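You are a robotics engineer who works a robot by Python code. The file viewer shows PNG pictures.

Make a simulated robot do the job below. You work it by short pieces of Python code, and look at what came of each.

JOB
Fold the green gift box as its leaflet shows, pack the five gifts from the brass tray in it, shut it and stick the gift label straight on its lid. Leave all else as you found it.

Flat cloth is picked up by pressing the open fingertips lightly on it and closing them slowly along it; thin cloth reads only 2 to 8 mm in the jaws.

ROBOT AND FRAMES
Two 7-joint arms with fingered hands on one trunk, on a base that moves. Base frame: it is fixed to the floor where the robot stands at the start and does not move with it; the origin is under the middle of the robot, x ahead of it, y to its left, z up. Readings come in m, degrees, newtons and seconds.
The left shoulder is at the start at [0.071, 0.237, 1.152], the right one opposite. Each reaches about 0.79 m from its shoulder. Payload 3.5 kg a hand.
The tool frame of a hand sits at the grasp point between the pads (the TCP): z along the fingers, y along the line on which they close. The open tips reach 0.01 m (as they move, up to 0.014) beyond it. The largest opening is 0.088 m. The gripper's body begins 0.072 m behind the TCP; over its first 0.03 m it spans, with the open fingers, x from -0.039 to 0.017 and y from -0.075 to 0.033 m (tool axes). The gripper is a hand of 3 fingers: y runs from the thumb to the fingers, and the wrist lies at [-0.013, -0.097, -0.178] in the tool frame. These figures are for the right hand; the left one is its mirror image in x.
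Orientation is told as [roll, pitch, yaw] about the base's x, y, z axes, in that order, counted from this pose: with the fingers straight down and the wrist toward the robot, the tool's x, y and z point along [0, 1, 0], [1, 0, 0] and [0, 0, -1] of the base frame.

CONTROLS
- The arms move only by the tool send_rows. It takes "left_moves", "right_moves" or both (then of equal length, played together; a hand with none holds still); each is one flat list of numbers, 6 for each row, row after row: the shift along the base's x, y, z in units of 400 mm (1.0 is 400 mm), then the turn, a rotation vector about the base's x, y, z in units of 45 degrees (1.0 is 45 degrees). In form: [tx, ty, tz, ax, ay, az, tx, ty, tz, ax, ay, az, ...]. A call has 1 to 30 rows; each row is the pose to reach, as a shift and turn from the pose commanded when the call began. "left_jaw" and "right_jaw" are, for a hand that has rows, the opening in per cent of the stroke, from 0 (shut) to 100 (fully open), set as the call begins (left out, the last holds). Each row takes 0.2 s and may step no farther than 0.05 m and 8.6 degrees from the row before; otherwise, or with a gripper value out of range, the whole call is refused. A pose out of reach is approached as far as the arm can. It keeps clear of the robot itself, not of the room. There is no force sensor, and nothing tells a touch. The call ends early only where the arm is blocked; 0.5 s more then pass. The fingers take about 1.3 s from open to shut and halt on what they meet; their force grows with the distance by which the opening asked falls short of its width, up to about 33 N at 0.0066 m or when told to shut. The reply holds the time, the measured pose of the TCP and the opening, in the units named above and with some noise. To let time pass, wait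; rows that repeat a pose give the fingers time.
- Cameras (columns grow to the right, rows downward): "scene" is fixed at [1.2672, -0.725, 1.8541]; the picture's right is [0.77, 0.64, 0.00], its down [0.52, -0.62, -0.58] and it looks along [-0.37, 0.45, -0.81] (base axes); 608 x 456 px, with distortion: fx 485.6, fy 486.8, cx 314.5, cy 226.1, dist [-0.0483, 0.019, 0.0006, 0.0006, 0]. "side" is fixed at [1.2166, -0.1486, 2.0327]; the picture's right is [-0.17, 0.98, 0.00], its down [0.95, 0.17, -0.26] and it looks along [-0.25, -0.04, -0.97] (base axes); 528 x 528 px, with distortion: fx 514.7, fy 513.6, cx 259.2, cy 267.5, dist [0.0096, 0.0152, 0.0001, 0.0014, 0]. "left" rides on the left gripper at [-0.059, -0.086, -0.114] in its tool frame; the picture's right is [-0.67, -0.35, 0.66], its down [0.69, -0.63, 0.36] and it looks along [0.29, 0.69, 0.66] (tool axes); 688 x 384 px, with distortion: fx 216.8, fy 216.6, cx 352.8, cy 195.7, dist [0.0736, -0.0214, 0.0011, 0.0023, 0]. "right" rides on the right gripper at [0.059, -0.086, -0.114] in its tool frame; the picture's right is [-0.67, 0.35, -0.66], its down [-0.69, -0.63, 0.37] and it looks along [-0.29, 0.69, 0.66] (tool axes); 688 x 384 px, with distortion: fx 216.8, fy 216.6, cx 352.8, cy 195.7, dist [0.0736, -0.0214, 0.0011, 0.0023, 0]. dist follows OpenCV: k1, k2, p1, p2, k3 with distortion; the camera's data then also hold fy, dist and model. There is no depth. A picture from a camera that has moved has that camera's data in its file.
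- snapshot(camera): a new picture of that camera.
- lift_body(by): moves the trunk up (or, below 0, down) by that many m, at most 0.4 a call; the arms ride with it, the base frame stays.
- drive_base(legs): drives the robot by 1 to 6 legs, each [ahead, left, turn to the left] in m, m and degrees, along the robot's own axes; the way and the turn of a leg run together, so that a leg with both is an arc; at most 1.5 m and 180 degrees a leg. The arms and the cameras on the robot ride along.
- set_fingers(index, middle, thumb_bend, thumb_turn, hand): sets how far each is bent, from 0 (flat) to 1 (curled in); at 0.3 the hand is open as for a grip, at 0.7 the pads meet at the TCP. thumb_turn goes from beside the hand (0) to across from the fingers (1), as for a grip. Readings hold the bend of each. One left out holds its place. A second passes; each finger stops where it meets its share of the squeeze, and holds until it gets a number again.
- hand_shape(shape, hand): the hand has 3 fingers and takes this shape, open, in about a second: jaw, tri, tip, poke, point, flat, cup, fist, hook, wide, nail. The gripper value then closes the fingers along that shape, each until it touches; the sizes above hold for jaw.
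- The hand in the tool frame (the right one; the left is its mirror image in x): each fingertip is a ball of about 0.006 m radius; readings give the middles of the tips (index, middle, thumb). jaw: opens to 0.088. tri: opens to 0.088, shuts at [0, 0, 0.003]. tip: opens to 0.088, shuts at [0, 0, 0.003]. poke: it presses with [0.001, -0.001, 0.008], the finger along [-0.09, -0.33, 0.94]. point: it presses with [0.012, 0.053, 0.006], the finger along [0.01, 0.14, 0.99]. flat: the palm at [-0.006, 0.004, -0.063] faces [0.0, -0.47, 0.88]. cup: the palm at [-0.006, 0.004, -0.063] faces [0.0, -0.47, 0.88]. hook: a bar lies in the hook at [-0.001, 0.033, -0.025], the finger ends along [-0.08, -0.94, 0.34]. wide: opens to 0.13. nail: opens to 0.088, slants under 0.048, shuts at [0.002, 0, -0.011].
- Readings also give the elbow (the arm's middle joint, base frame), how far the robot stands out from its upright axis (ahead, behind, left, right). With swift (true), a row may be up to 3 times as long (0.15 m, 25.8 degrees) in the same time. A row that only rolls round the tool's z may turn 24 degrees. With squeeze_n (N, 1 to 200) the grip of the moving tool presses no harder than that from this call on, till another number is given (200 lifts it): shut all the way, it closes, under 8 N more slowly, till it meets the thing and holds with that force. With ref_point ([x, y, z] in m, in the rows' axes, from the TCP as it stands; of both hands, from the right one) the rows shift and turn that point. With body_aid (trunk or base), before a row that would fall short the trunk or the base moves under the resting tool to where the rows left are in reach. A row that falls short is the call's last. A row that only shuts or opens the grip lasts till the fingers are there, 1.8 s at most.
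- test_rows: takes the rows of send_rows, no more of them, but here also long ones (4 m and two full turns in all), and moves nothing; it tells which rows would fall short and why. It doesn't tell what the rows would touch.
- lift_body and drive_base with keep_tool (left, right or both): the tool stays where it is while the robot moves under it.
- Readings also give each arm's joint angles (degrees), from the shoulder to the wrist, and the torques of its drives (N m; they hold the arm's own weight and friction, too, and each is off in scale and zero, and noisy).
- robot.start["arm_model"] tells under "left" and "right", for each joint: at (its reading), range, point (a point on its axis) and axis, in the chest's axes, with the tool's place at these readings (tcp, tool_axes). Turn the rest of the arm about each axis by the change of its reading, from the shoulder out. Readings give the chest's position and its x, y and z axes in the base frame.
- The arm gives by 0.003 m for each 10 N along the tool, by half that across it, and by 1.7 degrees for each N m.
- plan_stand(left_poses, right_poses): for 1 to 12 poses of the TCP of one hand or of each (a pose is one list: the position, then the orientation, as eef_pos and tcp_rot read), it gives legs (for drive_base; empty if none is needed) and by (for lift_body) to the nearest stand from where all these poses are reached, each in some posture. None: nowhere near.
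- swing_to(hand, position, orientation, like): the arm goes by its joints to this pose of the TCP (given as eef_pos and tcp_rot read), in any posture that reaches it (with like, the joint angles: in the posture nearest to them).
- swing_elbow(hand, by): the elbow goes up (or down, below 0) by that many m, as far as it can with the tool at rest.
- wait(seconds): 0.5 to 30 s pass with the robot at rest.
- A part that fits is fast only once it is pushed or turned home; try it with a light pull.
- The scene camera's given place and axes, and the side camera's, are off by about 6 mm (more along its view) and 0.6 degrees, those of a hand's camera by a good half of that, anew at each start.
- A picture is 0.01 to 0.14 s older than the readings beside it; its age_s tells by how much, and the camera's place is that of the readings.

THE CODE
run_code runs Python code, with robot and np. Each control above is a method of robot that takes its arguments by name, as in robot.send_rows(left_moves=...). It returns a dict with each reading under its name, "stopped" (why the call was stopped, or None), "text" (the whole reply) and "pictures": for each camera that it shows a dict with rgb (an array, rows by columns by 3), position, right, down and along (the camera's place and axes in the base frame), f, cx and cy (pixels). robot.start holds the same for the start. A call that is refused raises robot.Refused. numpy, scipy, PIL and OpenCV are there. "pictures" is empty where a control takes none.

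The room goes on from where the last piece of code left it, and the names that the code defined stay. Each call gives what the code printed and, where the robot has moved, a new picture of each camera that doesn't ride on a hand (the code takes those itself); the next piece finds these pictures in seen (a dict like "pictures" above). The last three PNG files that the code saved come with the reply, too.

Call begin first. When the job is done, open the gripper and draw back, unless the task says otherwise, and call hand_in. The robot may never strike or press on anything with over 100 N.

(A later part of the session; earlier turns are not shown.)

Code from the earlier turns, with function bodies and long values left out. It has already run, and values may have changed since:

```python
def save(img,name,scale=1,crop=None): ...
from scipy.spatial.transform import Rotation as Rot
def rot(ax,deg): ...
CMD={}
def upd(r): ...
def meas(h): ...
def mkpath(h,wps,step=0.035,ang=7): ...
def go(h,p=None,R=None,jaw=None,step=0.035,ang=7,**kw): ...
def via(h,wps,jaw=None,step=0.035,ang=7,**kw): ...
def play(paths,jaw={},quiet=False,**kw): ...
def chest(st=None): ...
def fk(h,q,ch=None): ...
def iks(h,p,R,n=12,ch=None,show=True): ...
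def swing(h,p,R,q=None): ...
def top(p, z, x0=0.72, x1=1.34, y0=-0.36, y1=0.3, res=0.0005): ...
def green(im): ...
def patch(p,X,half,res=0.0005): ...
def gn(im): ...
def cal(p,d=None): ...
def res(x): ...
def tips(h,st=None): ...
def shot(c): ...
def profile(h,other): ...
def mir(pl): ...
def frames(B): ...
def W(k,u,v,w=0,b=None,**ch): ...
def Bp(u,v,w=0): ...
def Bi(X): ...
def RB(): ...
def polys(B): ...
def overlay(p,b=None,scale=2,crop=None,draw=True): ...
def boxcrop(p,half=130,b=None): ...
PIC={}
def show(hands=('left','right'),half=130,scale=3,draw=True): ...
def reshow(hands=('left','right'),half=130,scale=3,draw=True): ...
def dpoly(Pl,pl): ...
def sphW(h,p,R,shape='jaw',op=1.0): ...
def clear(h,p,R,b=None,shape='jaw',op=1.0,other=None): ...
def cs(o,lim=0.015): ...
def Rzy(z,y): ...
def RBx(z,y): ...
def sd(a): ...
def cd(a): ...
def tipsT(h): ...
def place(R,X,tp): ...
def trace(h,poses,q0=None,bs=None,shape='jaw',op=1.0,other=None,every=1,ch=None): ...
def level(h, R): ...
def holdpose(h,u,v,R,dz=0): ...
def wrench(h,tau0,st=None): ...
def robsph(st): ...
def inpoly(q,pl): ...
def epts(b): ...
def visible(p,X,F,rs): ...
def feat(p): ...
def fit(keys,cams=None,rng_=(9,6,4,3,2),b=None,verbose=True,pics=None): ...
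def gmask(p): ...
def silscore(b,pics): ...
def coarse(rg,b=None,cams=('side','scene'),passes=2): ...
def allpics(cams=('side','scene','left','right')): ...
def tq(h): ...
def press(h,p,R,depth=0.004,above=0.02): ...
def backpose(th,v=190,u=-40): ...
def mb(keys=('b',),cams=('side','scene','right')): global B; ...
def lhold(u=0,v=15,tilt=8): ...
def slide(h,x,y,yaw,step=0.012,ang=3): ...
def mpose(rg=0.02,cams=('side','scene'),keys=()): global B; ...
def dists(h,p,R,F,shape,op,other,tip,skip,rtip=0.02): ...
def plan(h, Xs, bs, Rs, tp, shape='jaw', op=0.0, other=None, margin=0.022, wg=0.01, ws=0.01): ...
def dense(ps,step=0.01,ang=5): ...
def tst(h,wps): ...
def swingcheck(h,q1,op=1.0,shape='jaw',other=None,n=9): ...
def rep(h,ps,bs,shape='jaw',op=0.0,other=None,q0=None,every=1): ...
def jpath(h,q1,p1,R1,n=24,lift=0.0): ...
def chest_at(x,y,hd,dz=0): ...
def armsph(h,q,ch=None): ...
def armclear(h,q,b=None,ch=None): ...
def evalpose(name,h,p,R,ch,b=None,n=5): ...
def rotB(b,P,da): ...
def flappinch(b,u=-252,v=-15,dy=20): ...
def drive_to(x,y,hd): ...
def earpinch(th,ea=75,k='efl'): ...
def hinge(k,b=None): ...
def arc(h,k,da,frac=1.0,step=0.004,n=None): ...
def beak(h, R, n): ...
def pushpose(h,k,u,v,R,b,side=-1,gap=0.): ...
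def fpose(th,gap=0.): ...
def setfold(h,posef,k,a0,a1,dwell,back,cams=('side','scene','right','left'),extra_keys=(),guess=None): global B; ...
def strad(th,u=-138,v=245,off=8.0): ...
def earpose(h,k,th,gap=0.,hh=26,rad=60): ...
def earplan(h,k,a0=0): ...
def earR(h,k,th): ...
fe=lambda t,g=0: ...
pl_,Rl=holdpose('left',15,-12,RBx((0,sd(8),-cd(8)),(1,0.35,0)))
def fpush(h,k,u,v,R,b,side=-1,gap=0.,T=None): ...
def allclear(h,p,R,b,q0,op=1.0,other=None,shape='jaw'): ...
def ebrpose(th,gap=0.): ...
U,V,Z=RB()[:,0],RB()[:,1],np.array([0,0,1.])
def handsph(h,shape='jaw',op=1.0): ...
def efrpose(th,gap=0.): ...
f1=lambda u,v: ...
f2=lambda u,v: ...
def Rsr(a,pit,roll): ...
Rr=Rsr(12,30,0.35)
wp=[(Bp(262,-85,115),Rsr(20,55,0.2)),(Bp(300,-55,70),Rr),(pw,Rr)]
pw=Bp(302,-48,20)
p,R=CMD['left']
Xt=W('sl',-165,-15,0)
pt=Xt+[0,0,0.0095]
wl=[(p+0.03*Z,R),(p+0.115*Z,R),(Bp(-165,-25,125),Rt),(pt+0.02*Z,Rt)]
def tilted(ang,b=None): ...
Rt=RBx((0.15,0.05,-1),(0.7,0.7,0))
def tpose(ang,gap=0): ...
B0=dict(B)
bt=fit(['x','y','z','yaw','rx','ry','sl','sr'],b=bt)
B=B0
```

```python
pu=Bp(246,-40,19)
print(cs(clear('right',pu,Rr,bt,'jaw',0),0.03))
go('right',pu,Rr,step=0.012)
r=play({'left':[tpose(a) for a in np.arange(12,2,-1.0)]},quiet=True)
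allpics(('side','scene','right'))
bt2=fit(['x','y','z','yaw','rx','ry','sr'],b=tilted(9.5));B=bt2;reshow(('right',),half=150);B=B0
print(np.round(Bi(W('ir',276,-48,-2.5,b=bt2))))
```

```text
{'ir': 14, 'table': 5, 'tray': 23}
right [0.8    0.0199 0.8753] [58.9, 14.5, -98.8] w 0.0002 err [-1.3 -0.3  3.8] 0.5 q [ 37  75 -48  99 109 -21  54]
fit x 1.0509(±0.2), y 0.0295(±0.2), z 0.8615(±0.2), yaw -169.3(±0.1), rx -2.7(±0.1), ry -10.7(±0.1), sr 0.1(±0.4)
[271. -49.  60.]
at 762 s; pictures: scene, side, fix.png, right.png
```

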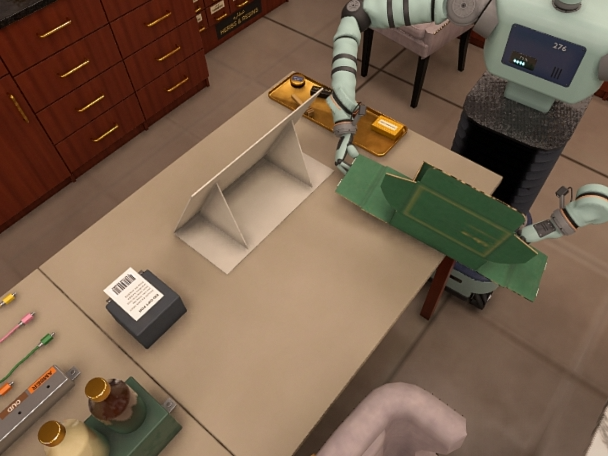

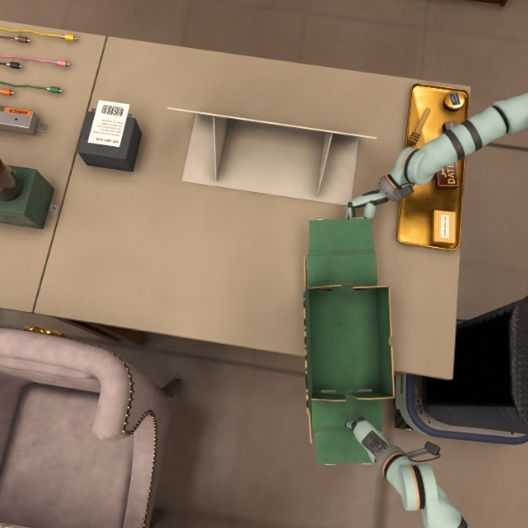

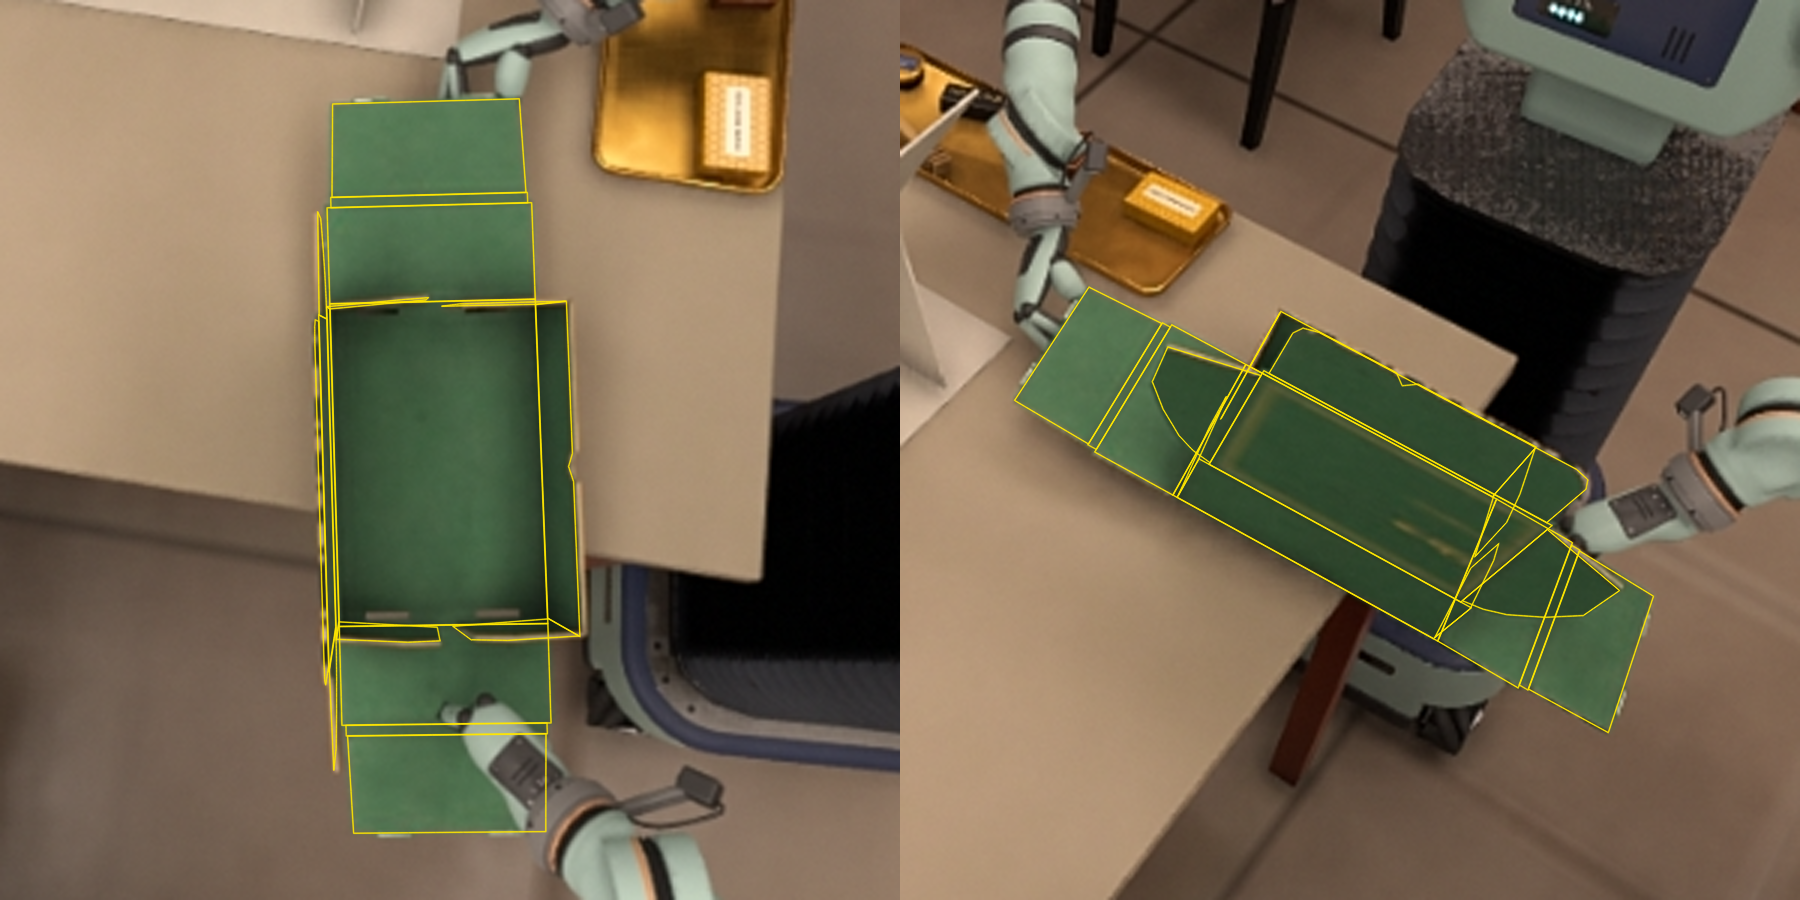

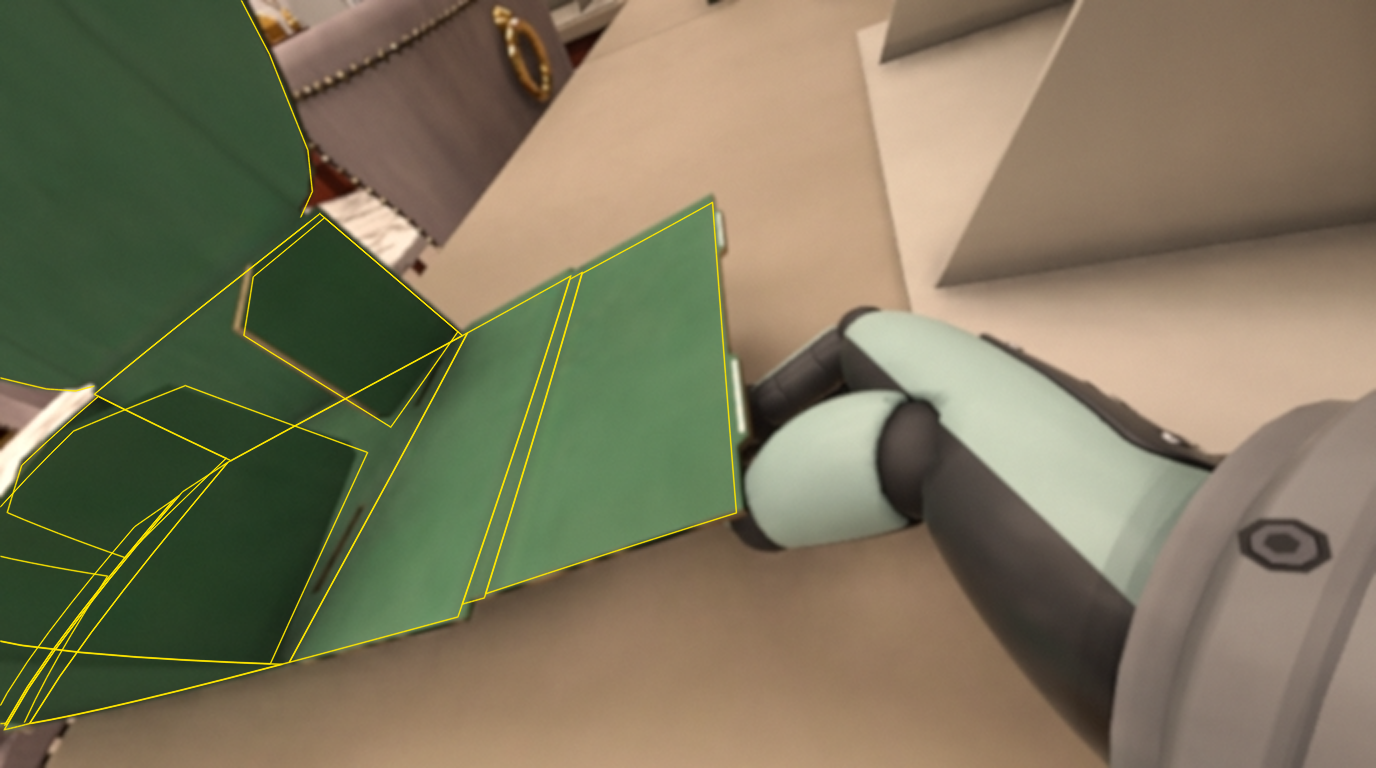

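```python
p,R=CMD['left'];pl2=pl_+0.008*U
wl=[(p+0.02*Z-0.008*U,R),(p+0.125*Z-0.012*U,R),(pl2+0.125*Z,Rl),(pl2+0.035*Z,Rl)]
q=rep('left',mkpath('left',wl[:2],0.03),[bt2]*9,op=0.0,every=3)
via('left',wl[:2],step=0.025)
q=rep('left',mkpath('left',wl[2:],0.03),[bt2]*20,op=1.0,every=2)
via('left',wl[2:3],step=0.03,jaw=100);upd(robot.wait(seconds=0.5));via('left',wl[3:],step=0.02)
tauL=tq('left')
go('left',pl2-0.005*Z,Rl,step=0.003);print(np.round(wrench('left',tauL),1),np.round(tips('left')[:,2],4))
allpics();B['sr']=20;B=coarse({'sr':12,'x':0.01,'y':0.01,'yaw':3});B=fit(['pose','sr','ir']);reshow(('right',),half=150)
```

```text
0 z [ 0.15  0.05 -0.99] y [0.69 0.71 0.14] [ 42  62 -41 112  76 -55  30]  elb [1.51 0.4  1.03] {} {}
3 z [ 0.15  0.05 -0.99] y [0.69 0.71 0.14] [ 49  68 -38 116  87 -62  35]  elb [1.52 0.39 1.08] {} {}
4 z [ 0.15  0.05 -0.99] y [0.69 0.71 0.14] [ 52  70 -38 117  91 -64  36]  elb [1.52 0.38 1.1 ] {} {}
left [1.2408 0.0878 0.9766] [-3.8, -7.5, -123.3] w 0.0 err [ 0.5 -0.3 -0.2] 0.6 q [ 53  71 -37 117  91 -65  37]
0 z [ 0.13  0.06 -0.99] y [0.74 0.66 0.13] [ 57  66 -40 116  90 -67  37]  elb [1.51 0.36 1.09] {} {}
2 z [ 0.08  0.07 -0.99] y [0.81 0.57 0.11] [ 64  57 -45 111  89 -72  36]  elb [1.47 0.32 1.09] {} {}
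4 z [ 0.04  0.09 -1.  ] y [0.88 0.48 0.08] [ 71  48 -50 105  89 -76  34]  elb [1.43 0.28 1.09] {} {}
6 z [-0.    0.12 -0.99] y [0.93 0.37 0.04] [ 77  38 -53  97  89 -78  29]  elb [1.38 0.25 1.1 ] {} {}
8 z [-0.02  0.13 -0.99] y [0.95 0.32 0.02] [ 77  32 -55  91  86 -76  24]  elb [1.35 0.24 1.08] {} {}
10 z [-0.02  0.13 -0.99] y [0.95 0.32 0.02] [ 70  30 -56  89  79 -71  20]  elb [1.34 0.25 1.04] {} {}
left [1.0235 0.0346 0.987 ] [7.9, -0.9, -150.1] w 0.0825 err [-1.7  0.3  0.2] 0.5 q [ 80  33 -54  92  90 -80  26]
left [1.0253 0.0336 0.8982] [7.9, -1.0, -150.1] w 0.0825 err [ 0.1 -0.7  1.4] 0.4 q [ 71  30 -57  90  79 -71  21]
left [1.0246 0.0343 0.8607] [8.1, -1.3, -150.1] w 0.0816 err [-0.6 -0.   3.9] 0.5 q [ 67  28 -58  87  74 -66  18]
[-0.2 -0.4 -9.4] [0.8574 0.8595 0.8584]
coarse {'sr': 17.0, 'x': 1.05, 'y': 0.03, 'yaw': -169.22}
fit x 1.0515(±0.2), y 0.0302(±0.1), yaw -169.7(±0.1), sr 14.4(±0.6), ir 13.3(±1.5)
at 772 s; pictures: scene, side, fix.png, right.png
```

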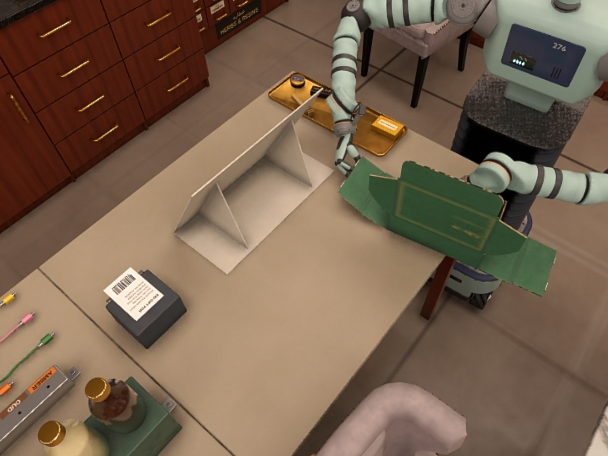

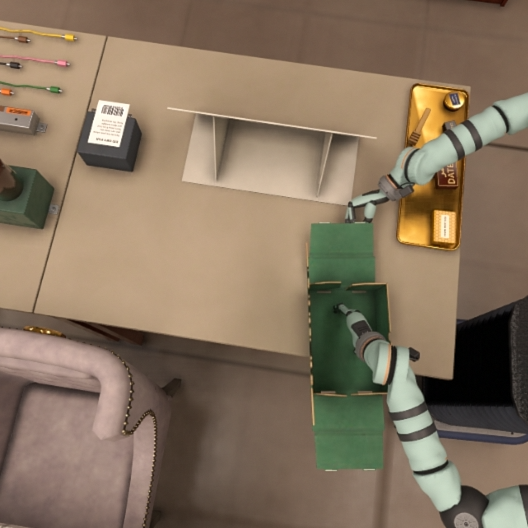

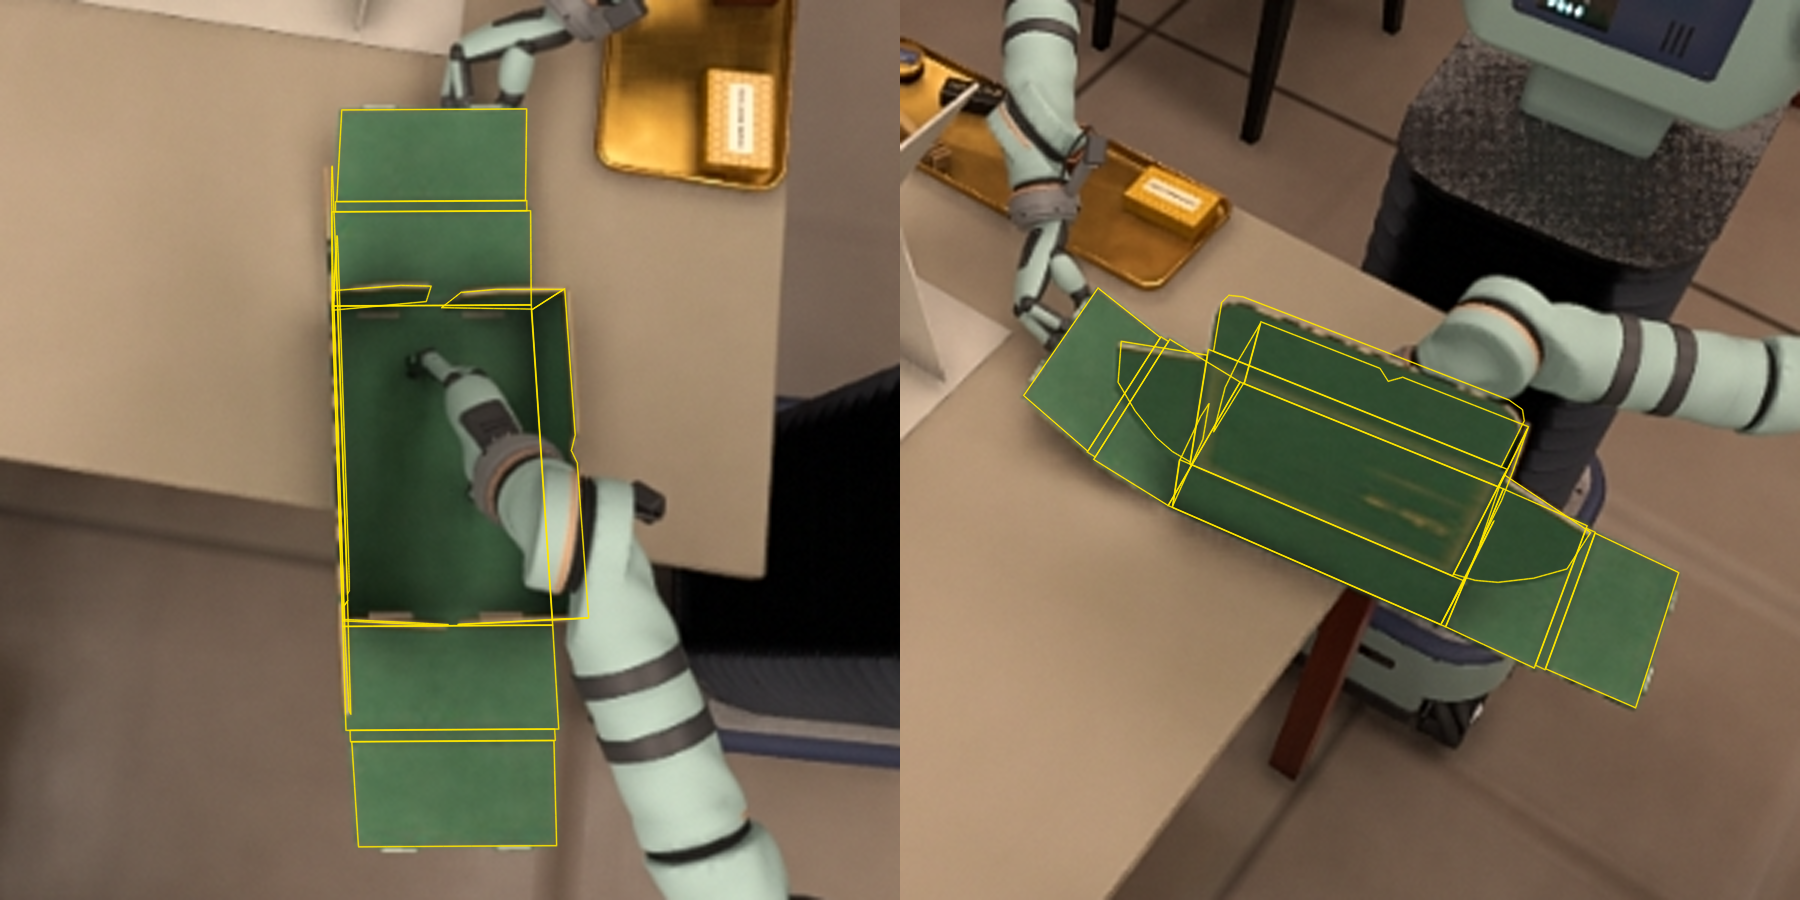

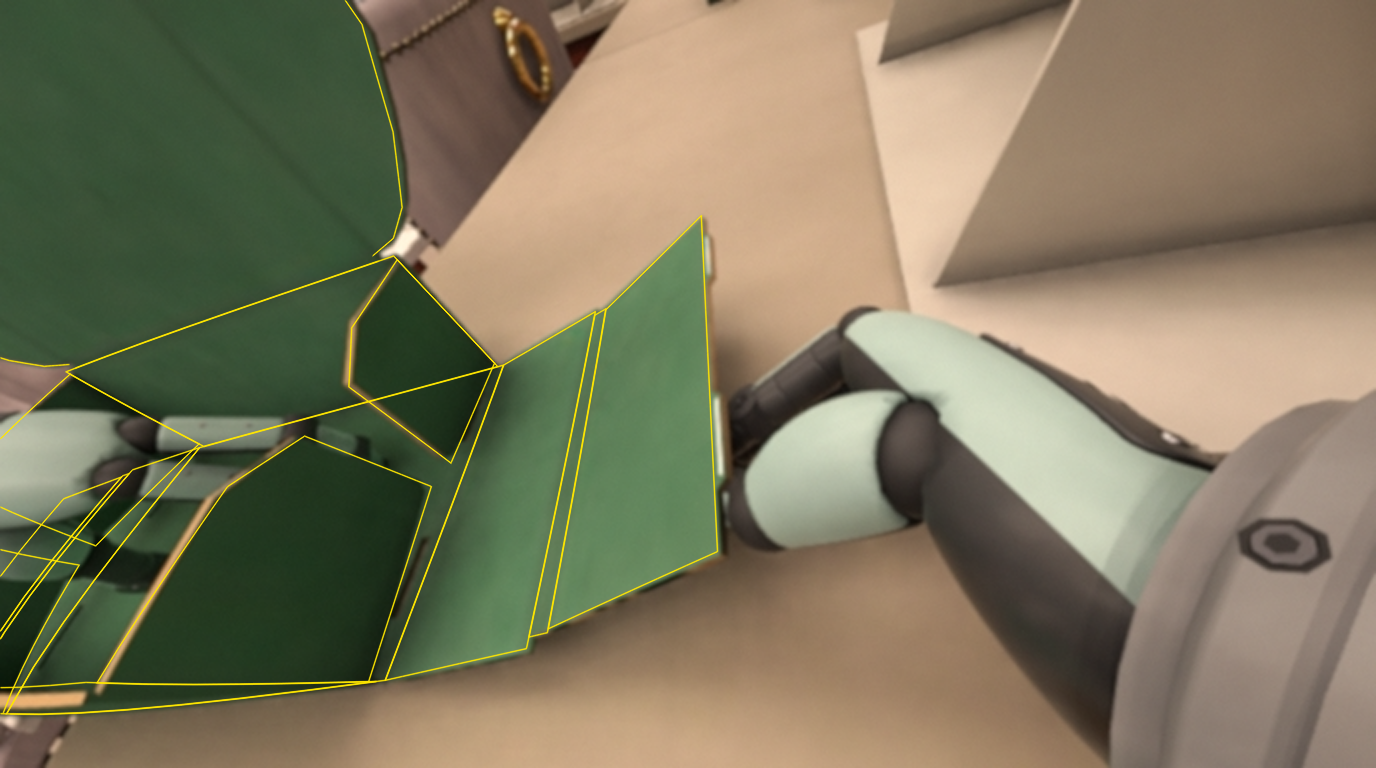

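```python
U,V=RB()[:,0],RB()[:,1]
def srpose(r_,th,v=-35,R=None,gap=0):
    R=Rr if R is None else R
    n=RB()@np.array([-sd(th),0,cd(th)]);X=Bp(122+r_*cd(th),v,r_*sd(th))-n*(0.0026+gap*0.001)
    return X-R@beak('right',R,n)-[0,0,0.0035],R
path=[(120,20),(116,30),(112,40),(108,48),(90,54),(75,58),(63,62)]
P_=[srpose(*a) for a in path]
bs=[dict(B,sr=max(14,t-12),ir=22) if r_>80 else dict(B,sr=t,ir=3) for r_,t in path]
q=rep('right',P_+[srpose(60,75),srpose(60,91)],bs+[dict(B,sr=75,ir=0),dict(B,sr=91,ir=0)],other=sphW('left',*meas('left')))
r=play({'right':dense([CMD['right']]+P_,0.006)[1:]})
allpics();B['sr']=60;B['ir']=5;B=coarse({'sr':12,'ir':15});B=fit(['pose','sr','ir']);reshow(('right',),half=150)
```

```text
0 z [-0.85  0.17 -0.5 ] y [ 0.33  0.91 -0.25] [ 37  74 -48 100 104 -20  60]  elb [0.52 0.35 1.07] {'ir': 5} {}
1 z [-0.85  0.17 -0.5 ] y [ 0.33  0.91 -0.25] [ 40  76 -49 103  97 -21  69]  elb [0.52 0.35 1.08] {'ir': -4} {}
2 z [-0.85  0.17 -0.5 ] y [ 0.33  0.91 -0.25] [ 41  77 -50 106  90 -22  79]  elb [0.52 0.35 1.09] {'ir': -5} {}
3 z [-0.85  0.17 -0.5 ] y [ 0.33  0.91 -0.25] [ 42  76 -48 108  84 -25  87]  elb [0.52 0.34 1.09] {'ir': -6} {}
4 z [-0.85  0.17 -0.5 ] y [ 0.33  0.91 -0.25] [ 41  73 -47 109  76 -27  94]  elb [0.53 0.34 1.07] {'sr': 4, 'pr': -3, 'ir': -8} {}
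5 z [-0.85  0.17 -0.5 ] y [ 0.33  0.91 -0.25] [ 39  69 -45 109  72 -30  98]  elb [0.54 0.34 1.06] {'sr': 6, 'pr': 7, 'ir': 10} {}
6 z [-0.85  0.17 -0.5 ] y [ 0.33  0.91 -0.25] [ 37  66 -43 109  69 -32  99]  elb [0.54 0.34 1.04] {'sr': 6} {}
7 z [-0.85  0.17 -0.5 ] y [ 0.33  0.91 -0.25] [ 37  64 -41 110  66 -35 103]  elb [0.55 0.34 1.03] {'sr': 4} {}
8 z [-0.85  0.17 -0.5 ] y [ 0.33  0.91 -0.25] [ 37  61 -40 112  64 -40 106]  elb [0.56 0.33 1.02] {'efr': 5, 'sr': 2} {}
right [0.8825 0.0359 0.9011] [58.9, 14.5, -98.9] w 0.0002 err [-1.4  0.6  5.1] 0.4 q [ 42  71 -50 110  67 -27 102]
coarse {'sr': 60.0, 'ir': 5.0}
fit x 1.0521(±0.2), y 0.0305(±0.1), yaw -169.7(±0.1), sr 58.4(±0.4), ir 4.2(±1.0)
at 778 s; pictures: scene, side, fix.png, right.png
```

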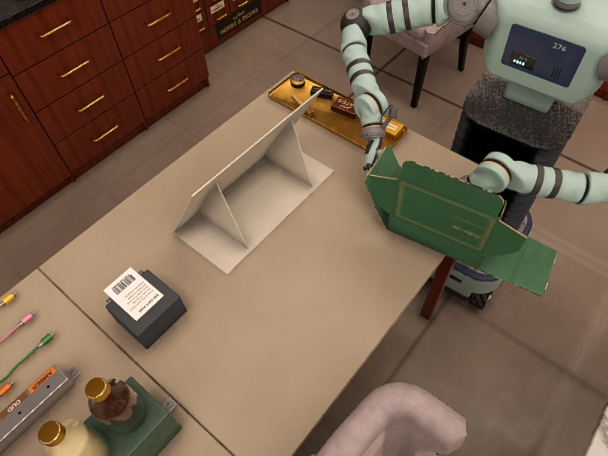

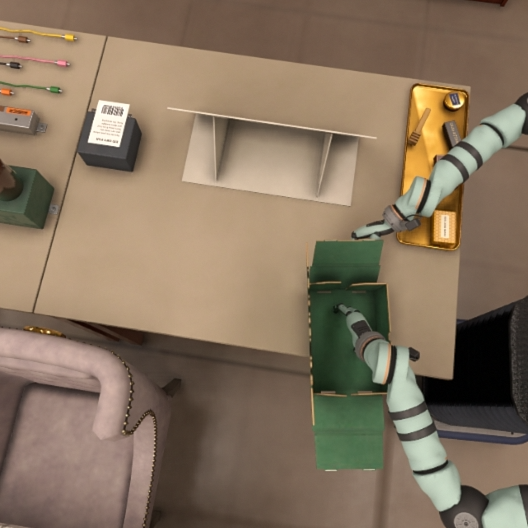

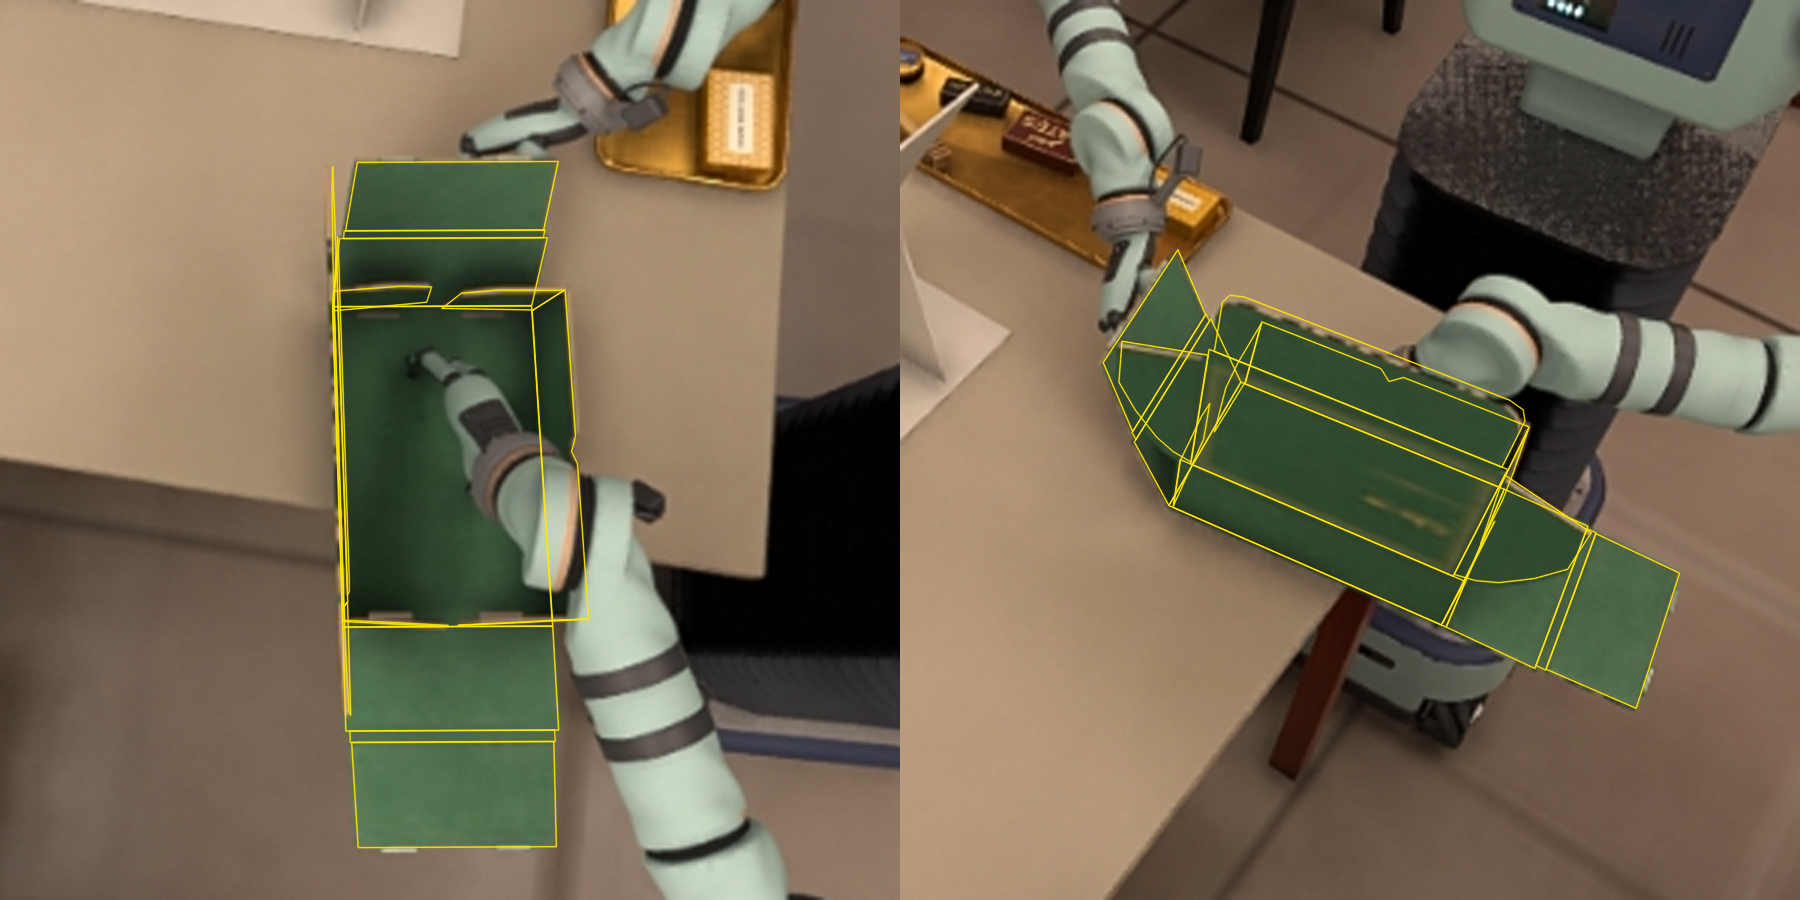

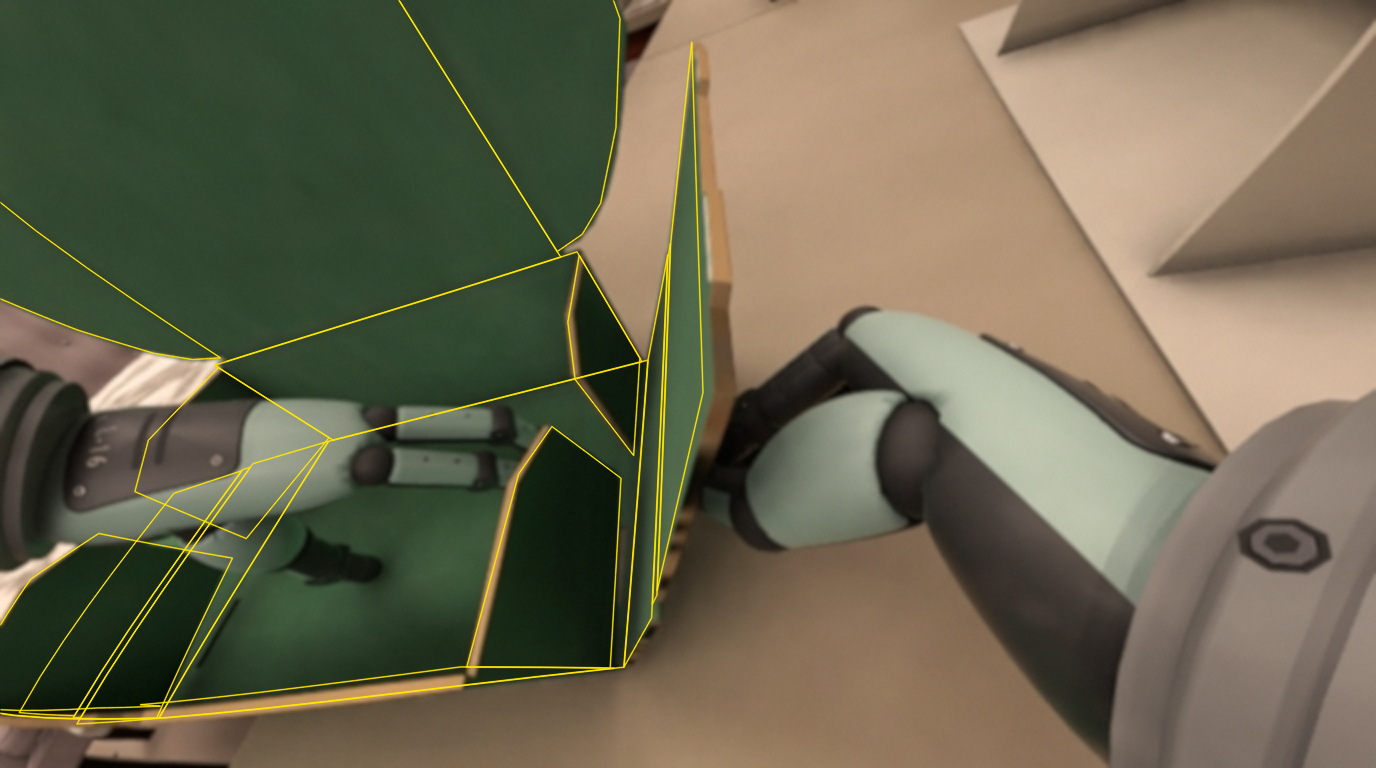

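```python
P_=[srpose(60,t,v=np.interp(t,[62,85],[-35,-20])) for t in (66,72,78,84,88,91,93)]
r=play({'right':dense([CMD['right']]+P_,0.005)[1:]})
allpics();B['sr']=89;B['ir']=3;B=fit(['pose','sr','ir','b','f']);reshow(('right','left'),half=150)
```

```text
right [0.9152 0.0255 0.9118] [59.0, 14.4, -98.8] w 0.0002 err [-2.4 -0.7  5.3] 0.5 q [ 45  65 -49 110  64 -34 109]
fit x 1.0518(±0.2), y 0.0306(±0.2), yaw -169.7(±0.1), sr 81.6(±0.4), ir 21.7(±1.0), b 84.2(±0.1), f 83.4(±0.4)
at 784 s; pictures: scene, side, fix.png, right.png, left.png
```

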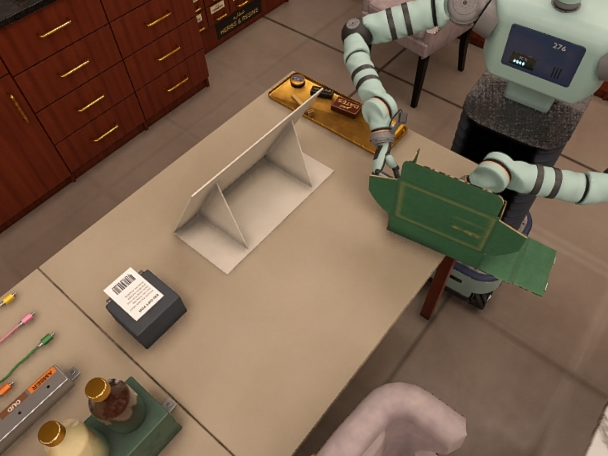

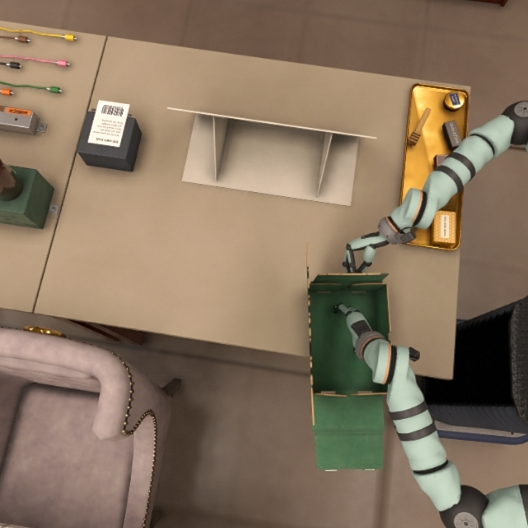

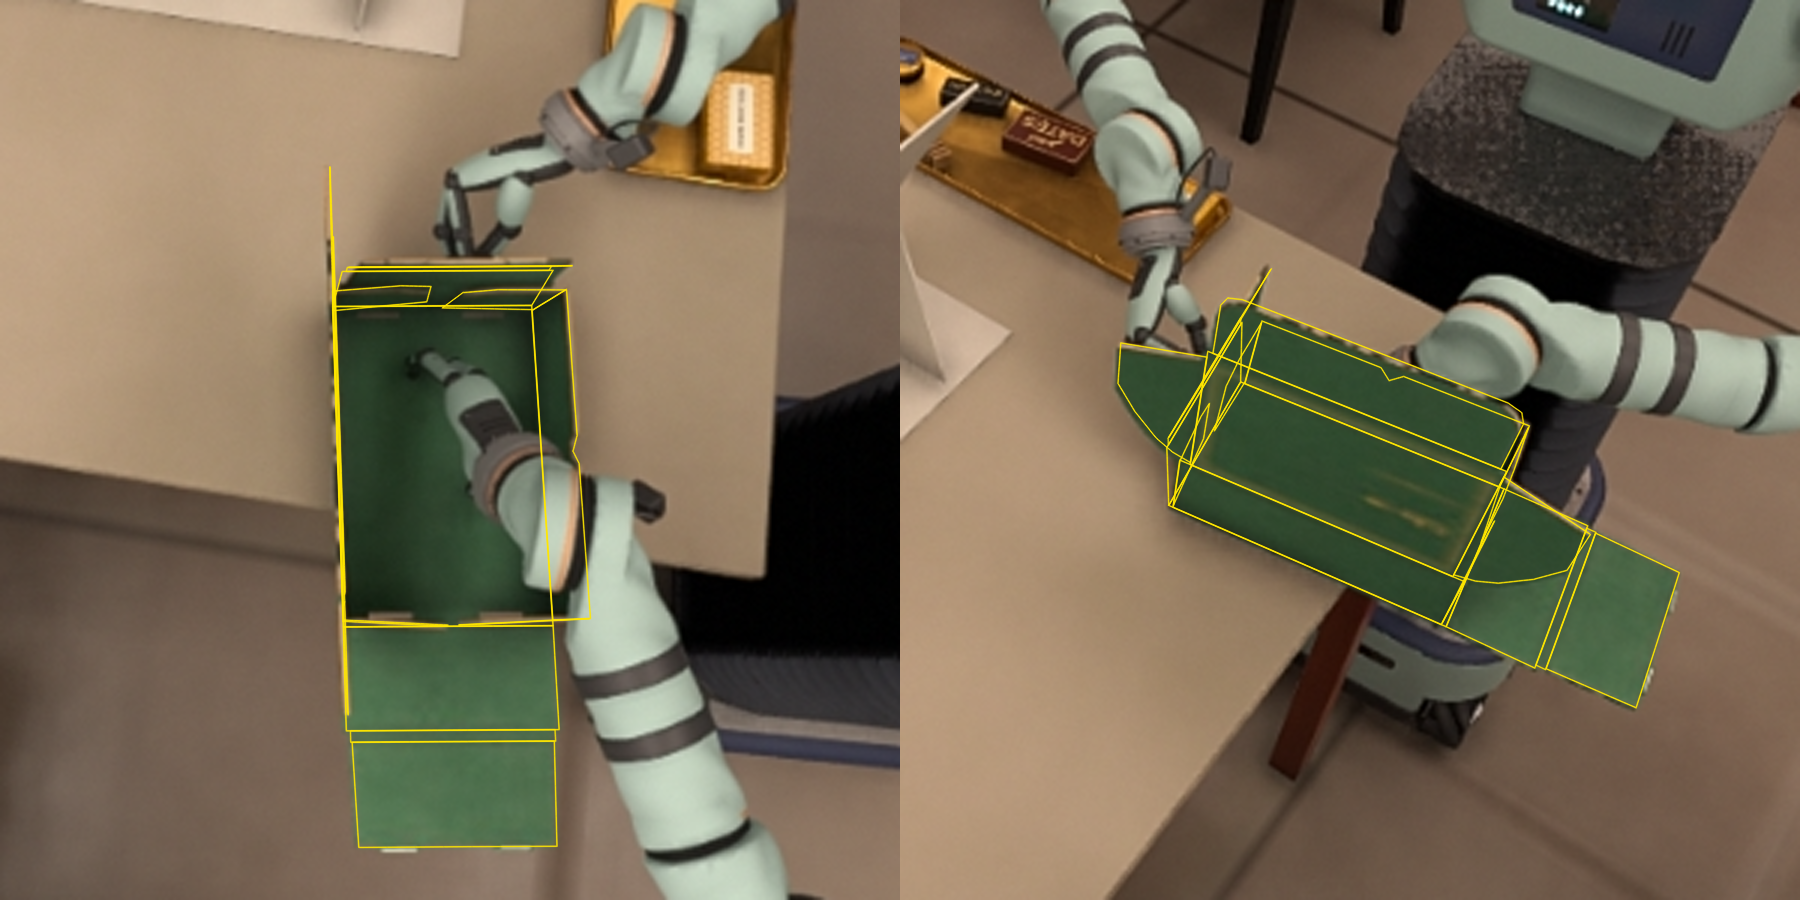

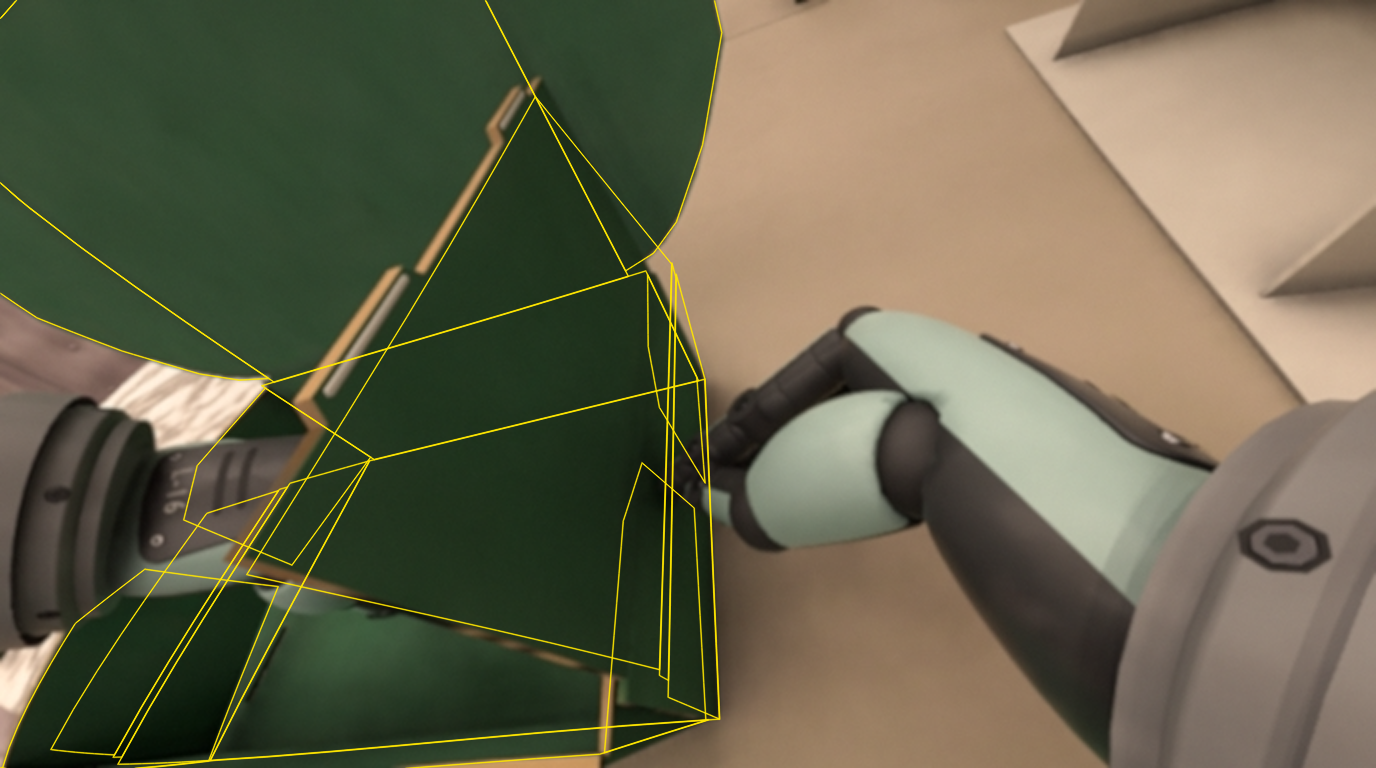

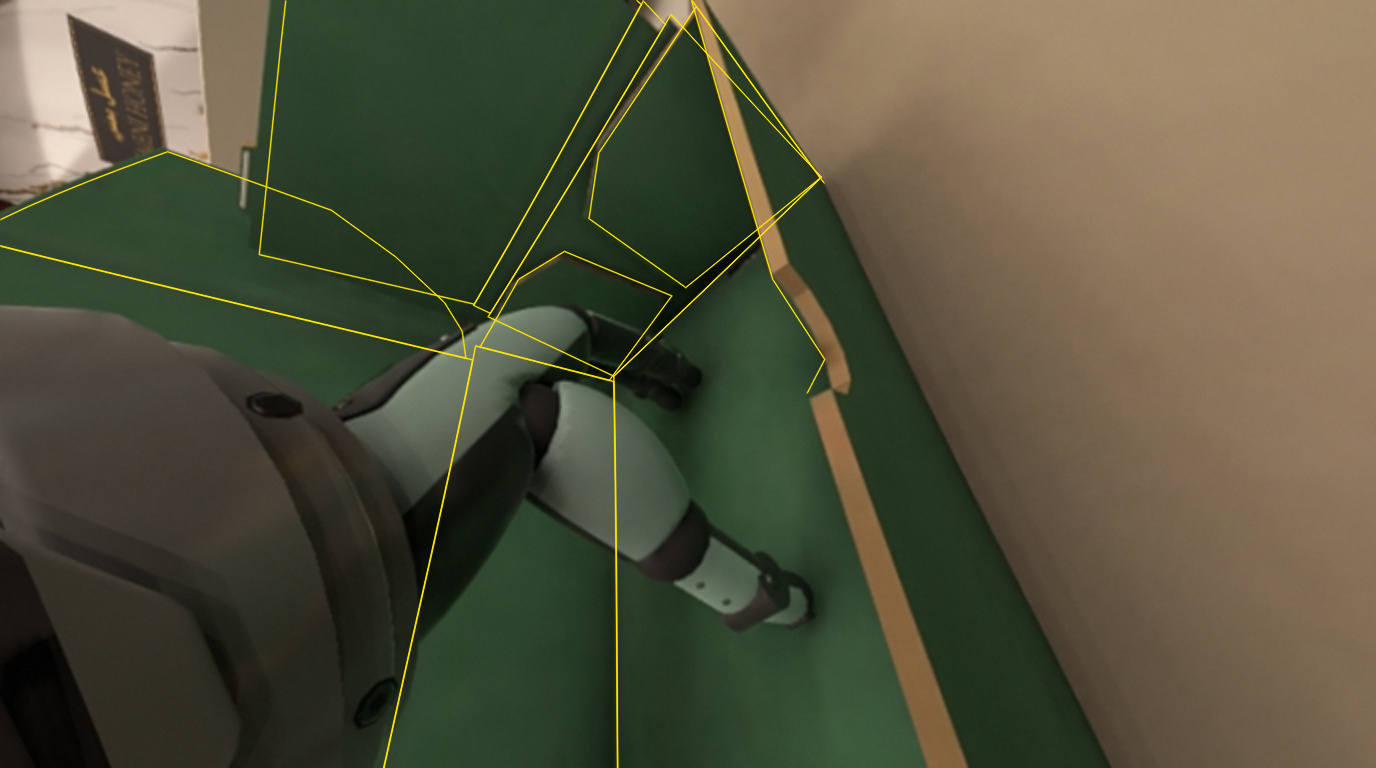

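```python
for s0,i0 in [(90,0),(90,6),(86,8),(93,2)]:
    fit(['sr','ir'],b=dict(B,sr=s0,ir=i0),rng_=(4,3,2),cams=('scene','right','left'))
B['sr']=90;B['ir']=4
save(PIC['right']['rgb'],'a.png',2);save(overlay(PIC['right'],None,2),'b.png')
save(np.hstack([overlay(PIC[c],None,6,(x,y,x+130,y+130),False) for c,x,y in(('side',285,225),('scene',345,125))]),'c.png')
```

```text
fit sr 89.1(±0.8), ir 4.1(±1.9)
fit sr 89.1(±0.7), ir 4.3(±1.9)
fit sr 89.1(±0.7), ir 3.8(±1.9)
fit sr 89.2(±0.8), ir 4.7(±1.9)
at 784 s; pictures: a.png, b.png, c.png
```

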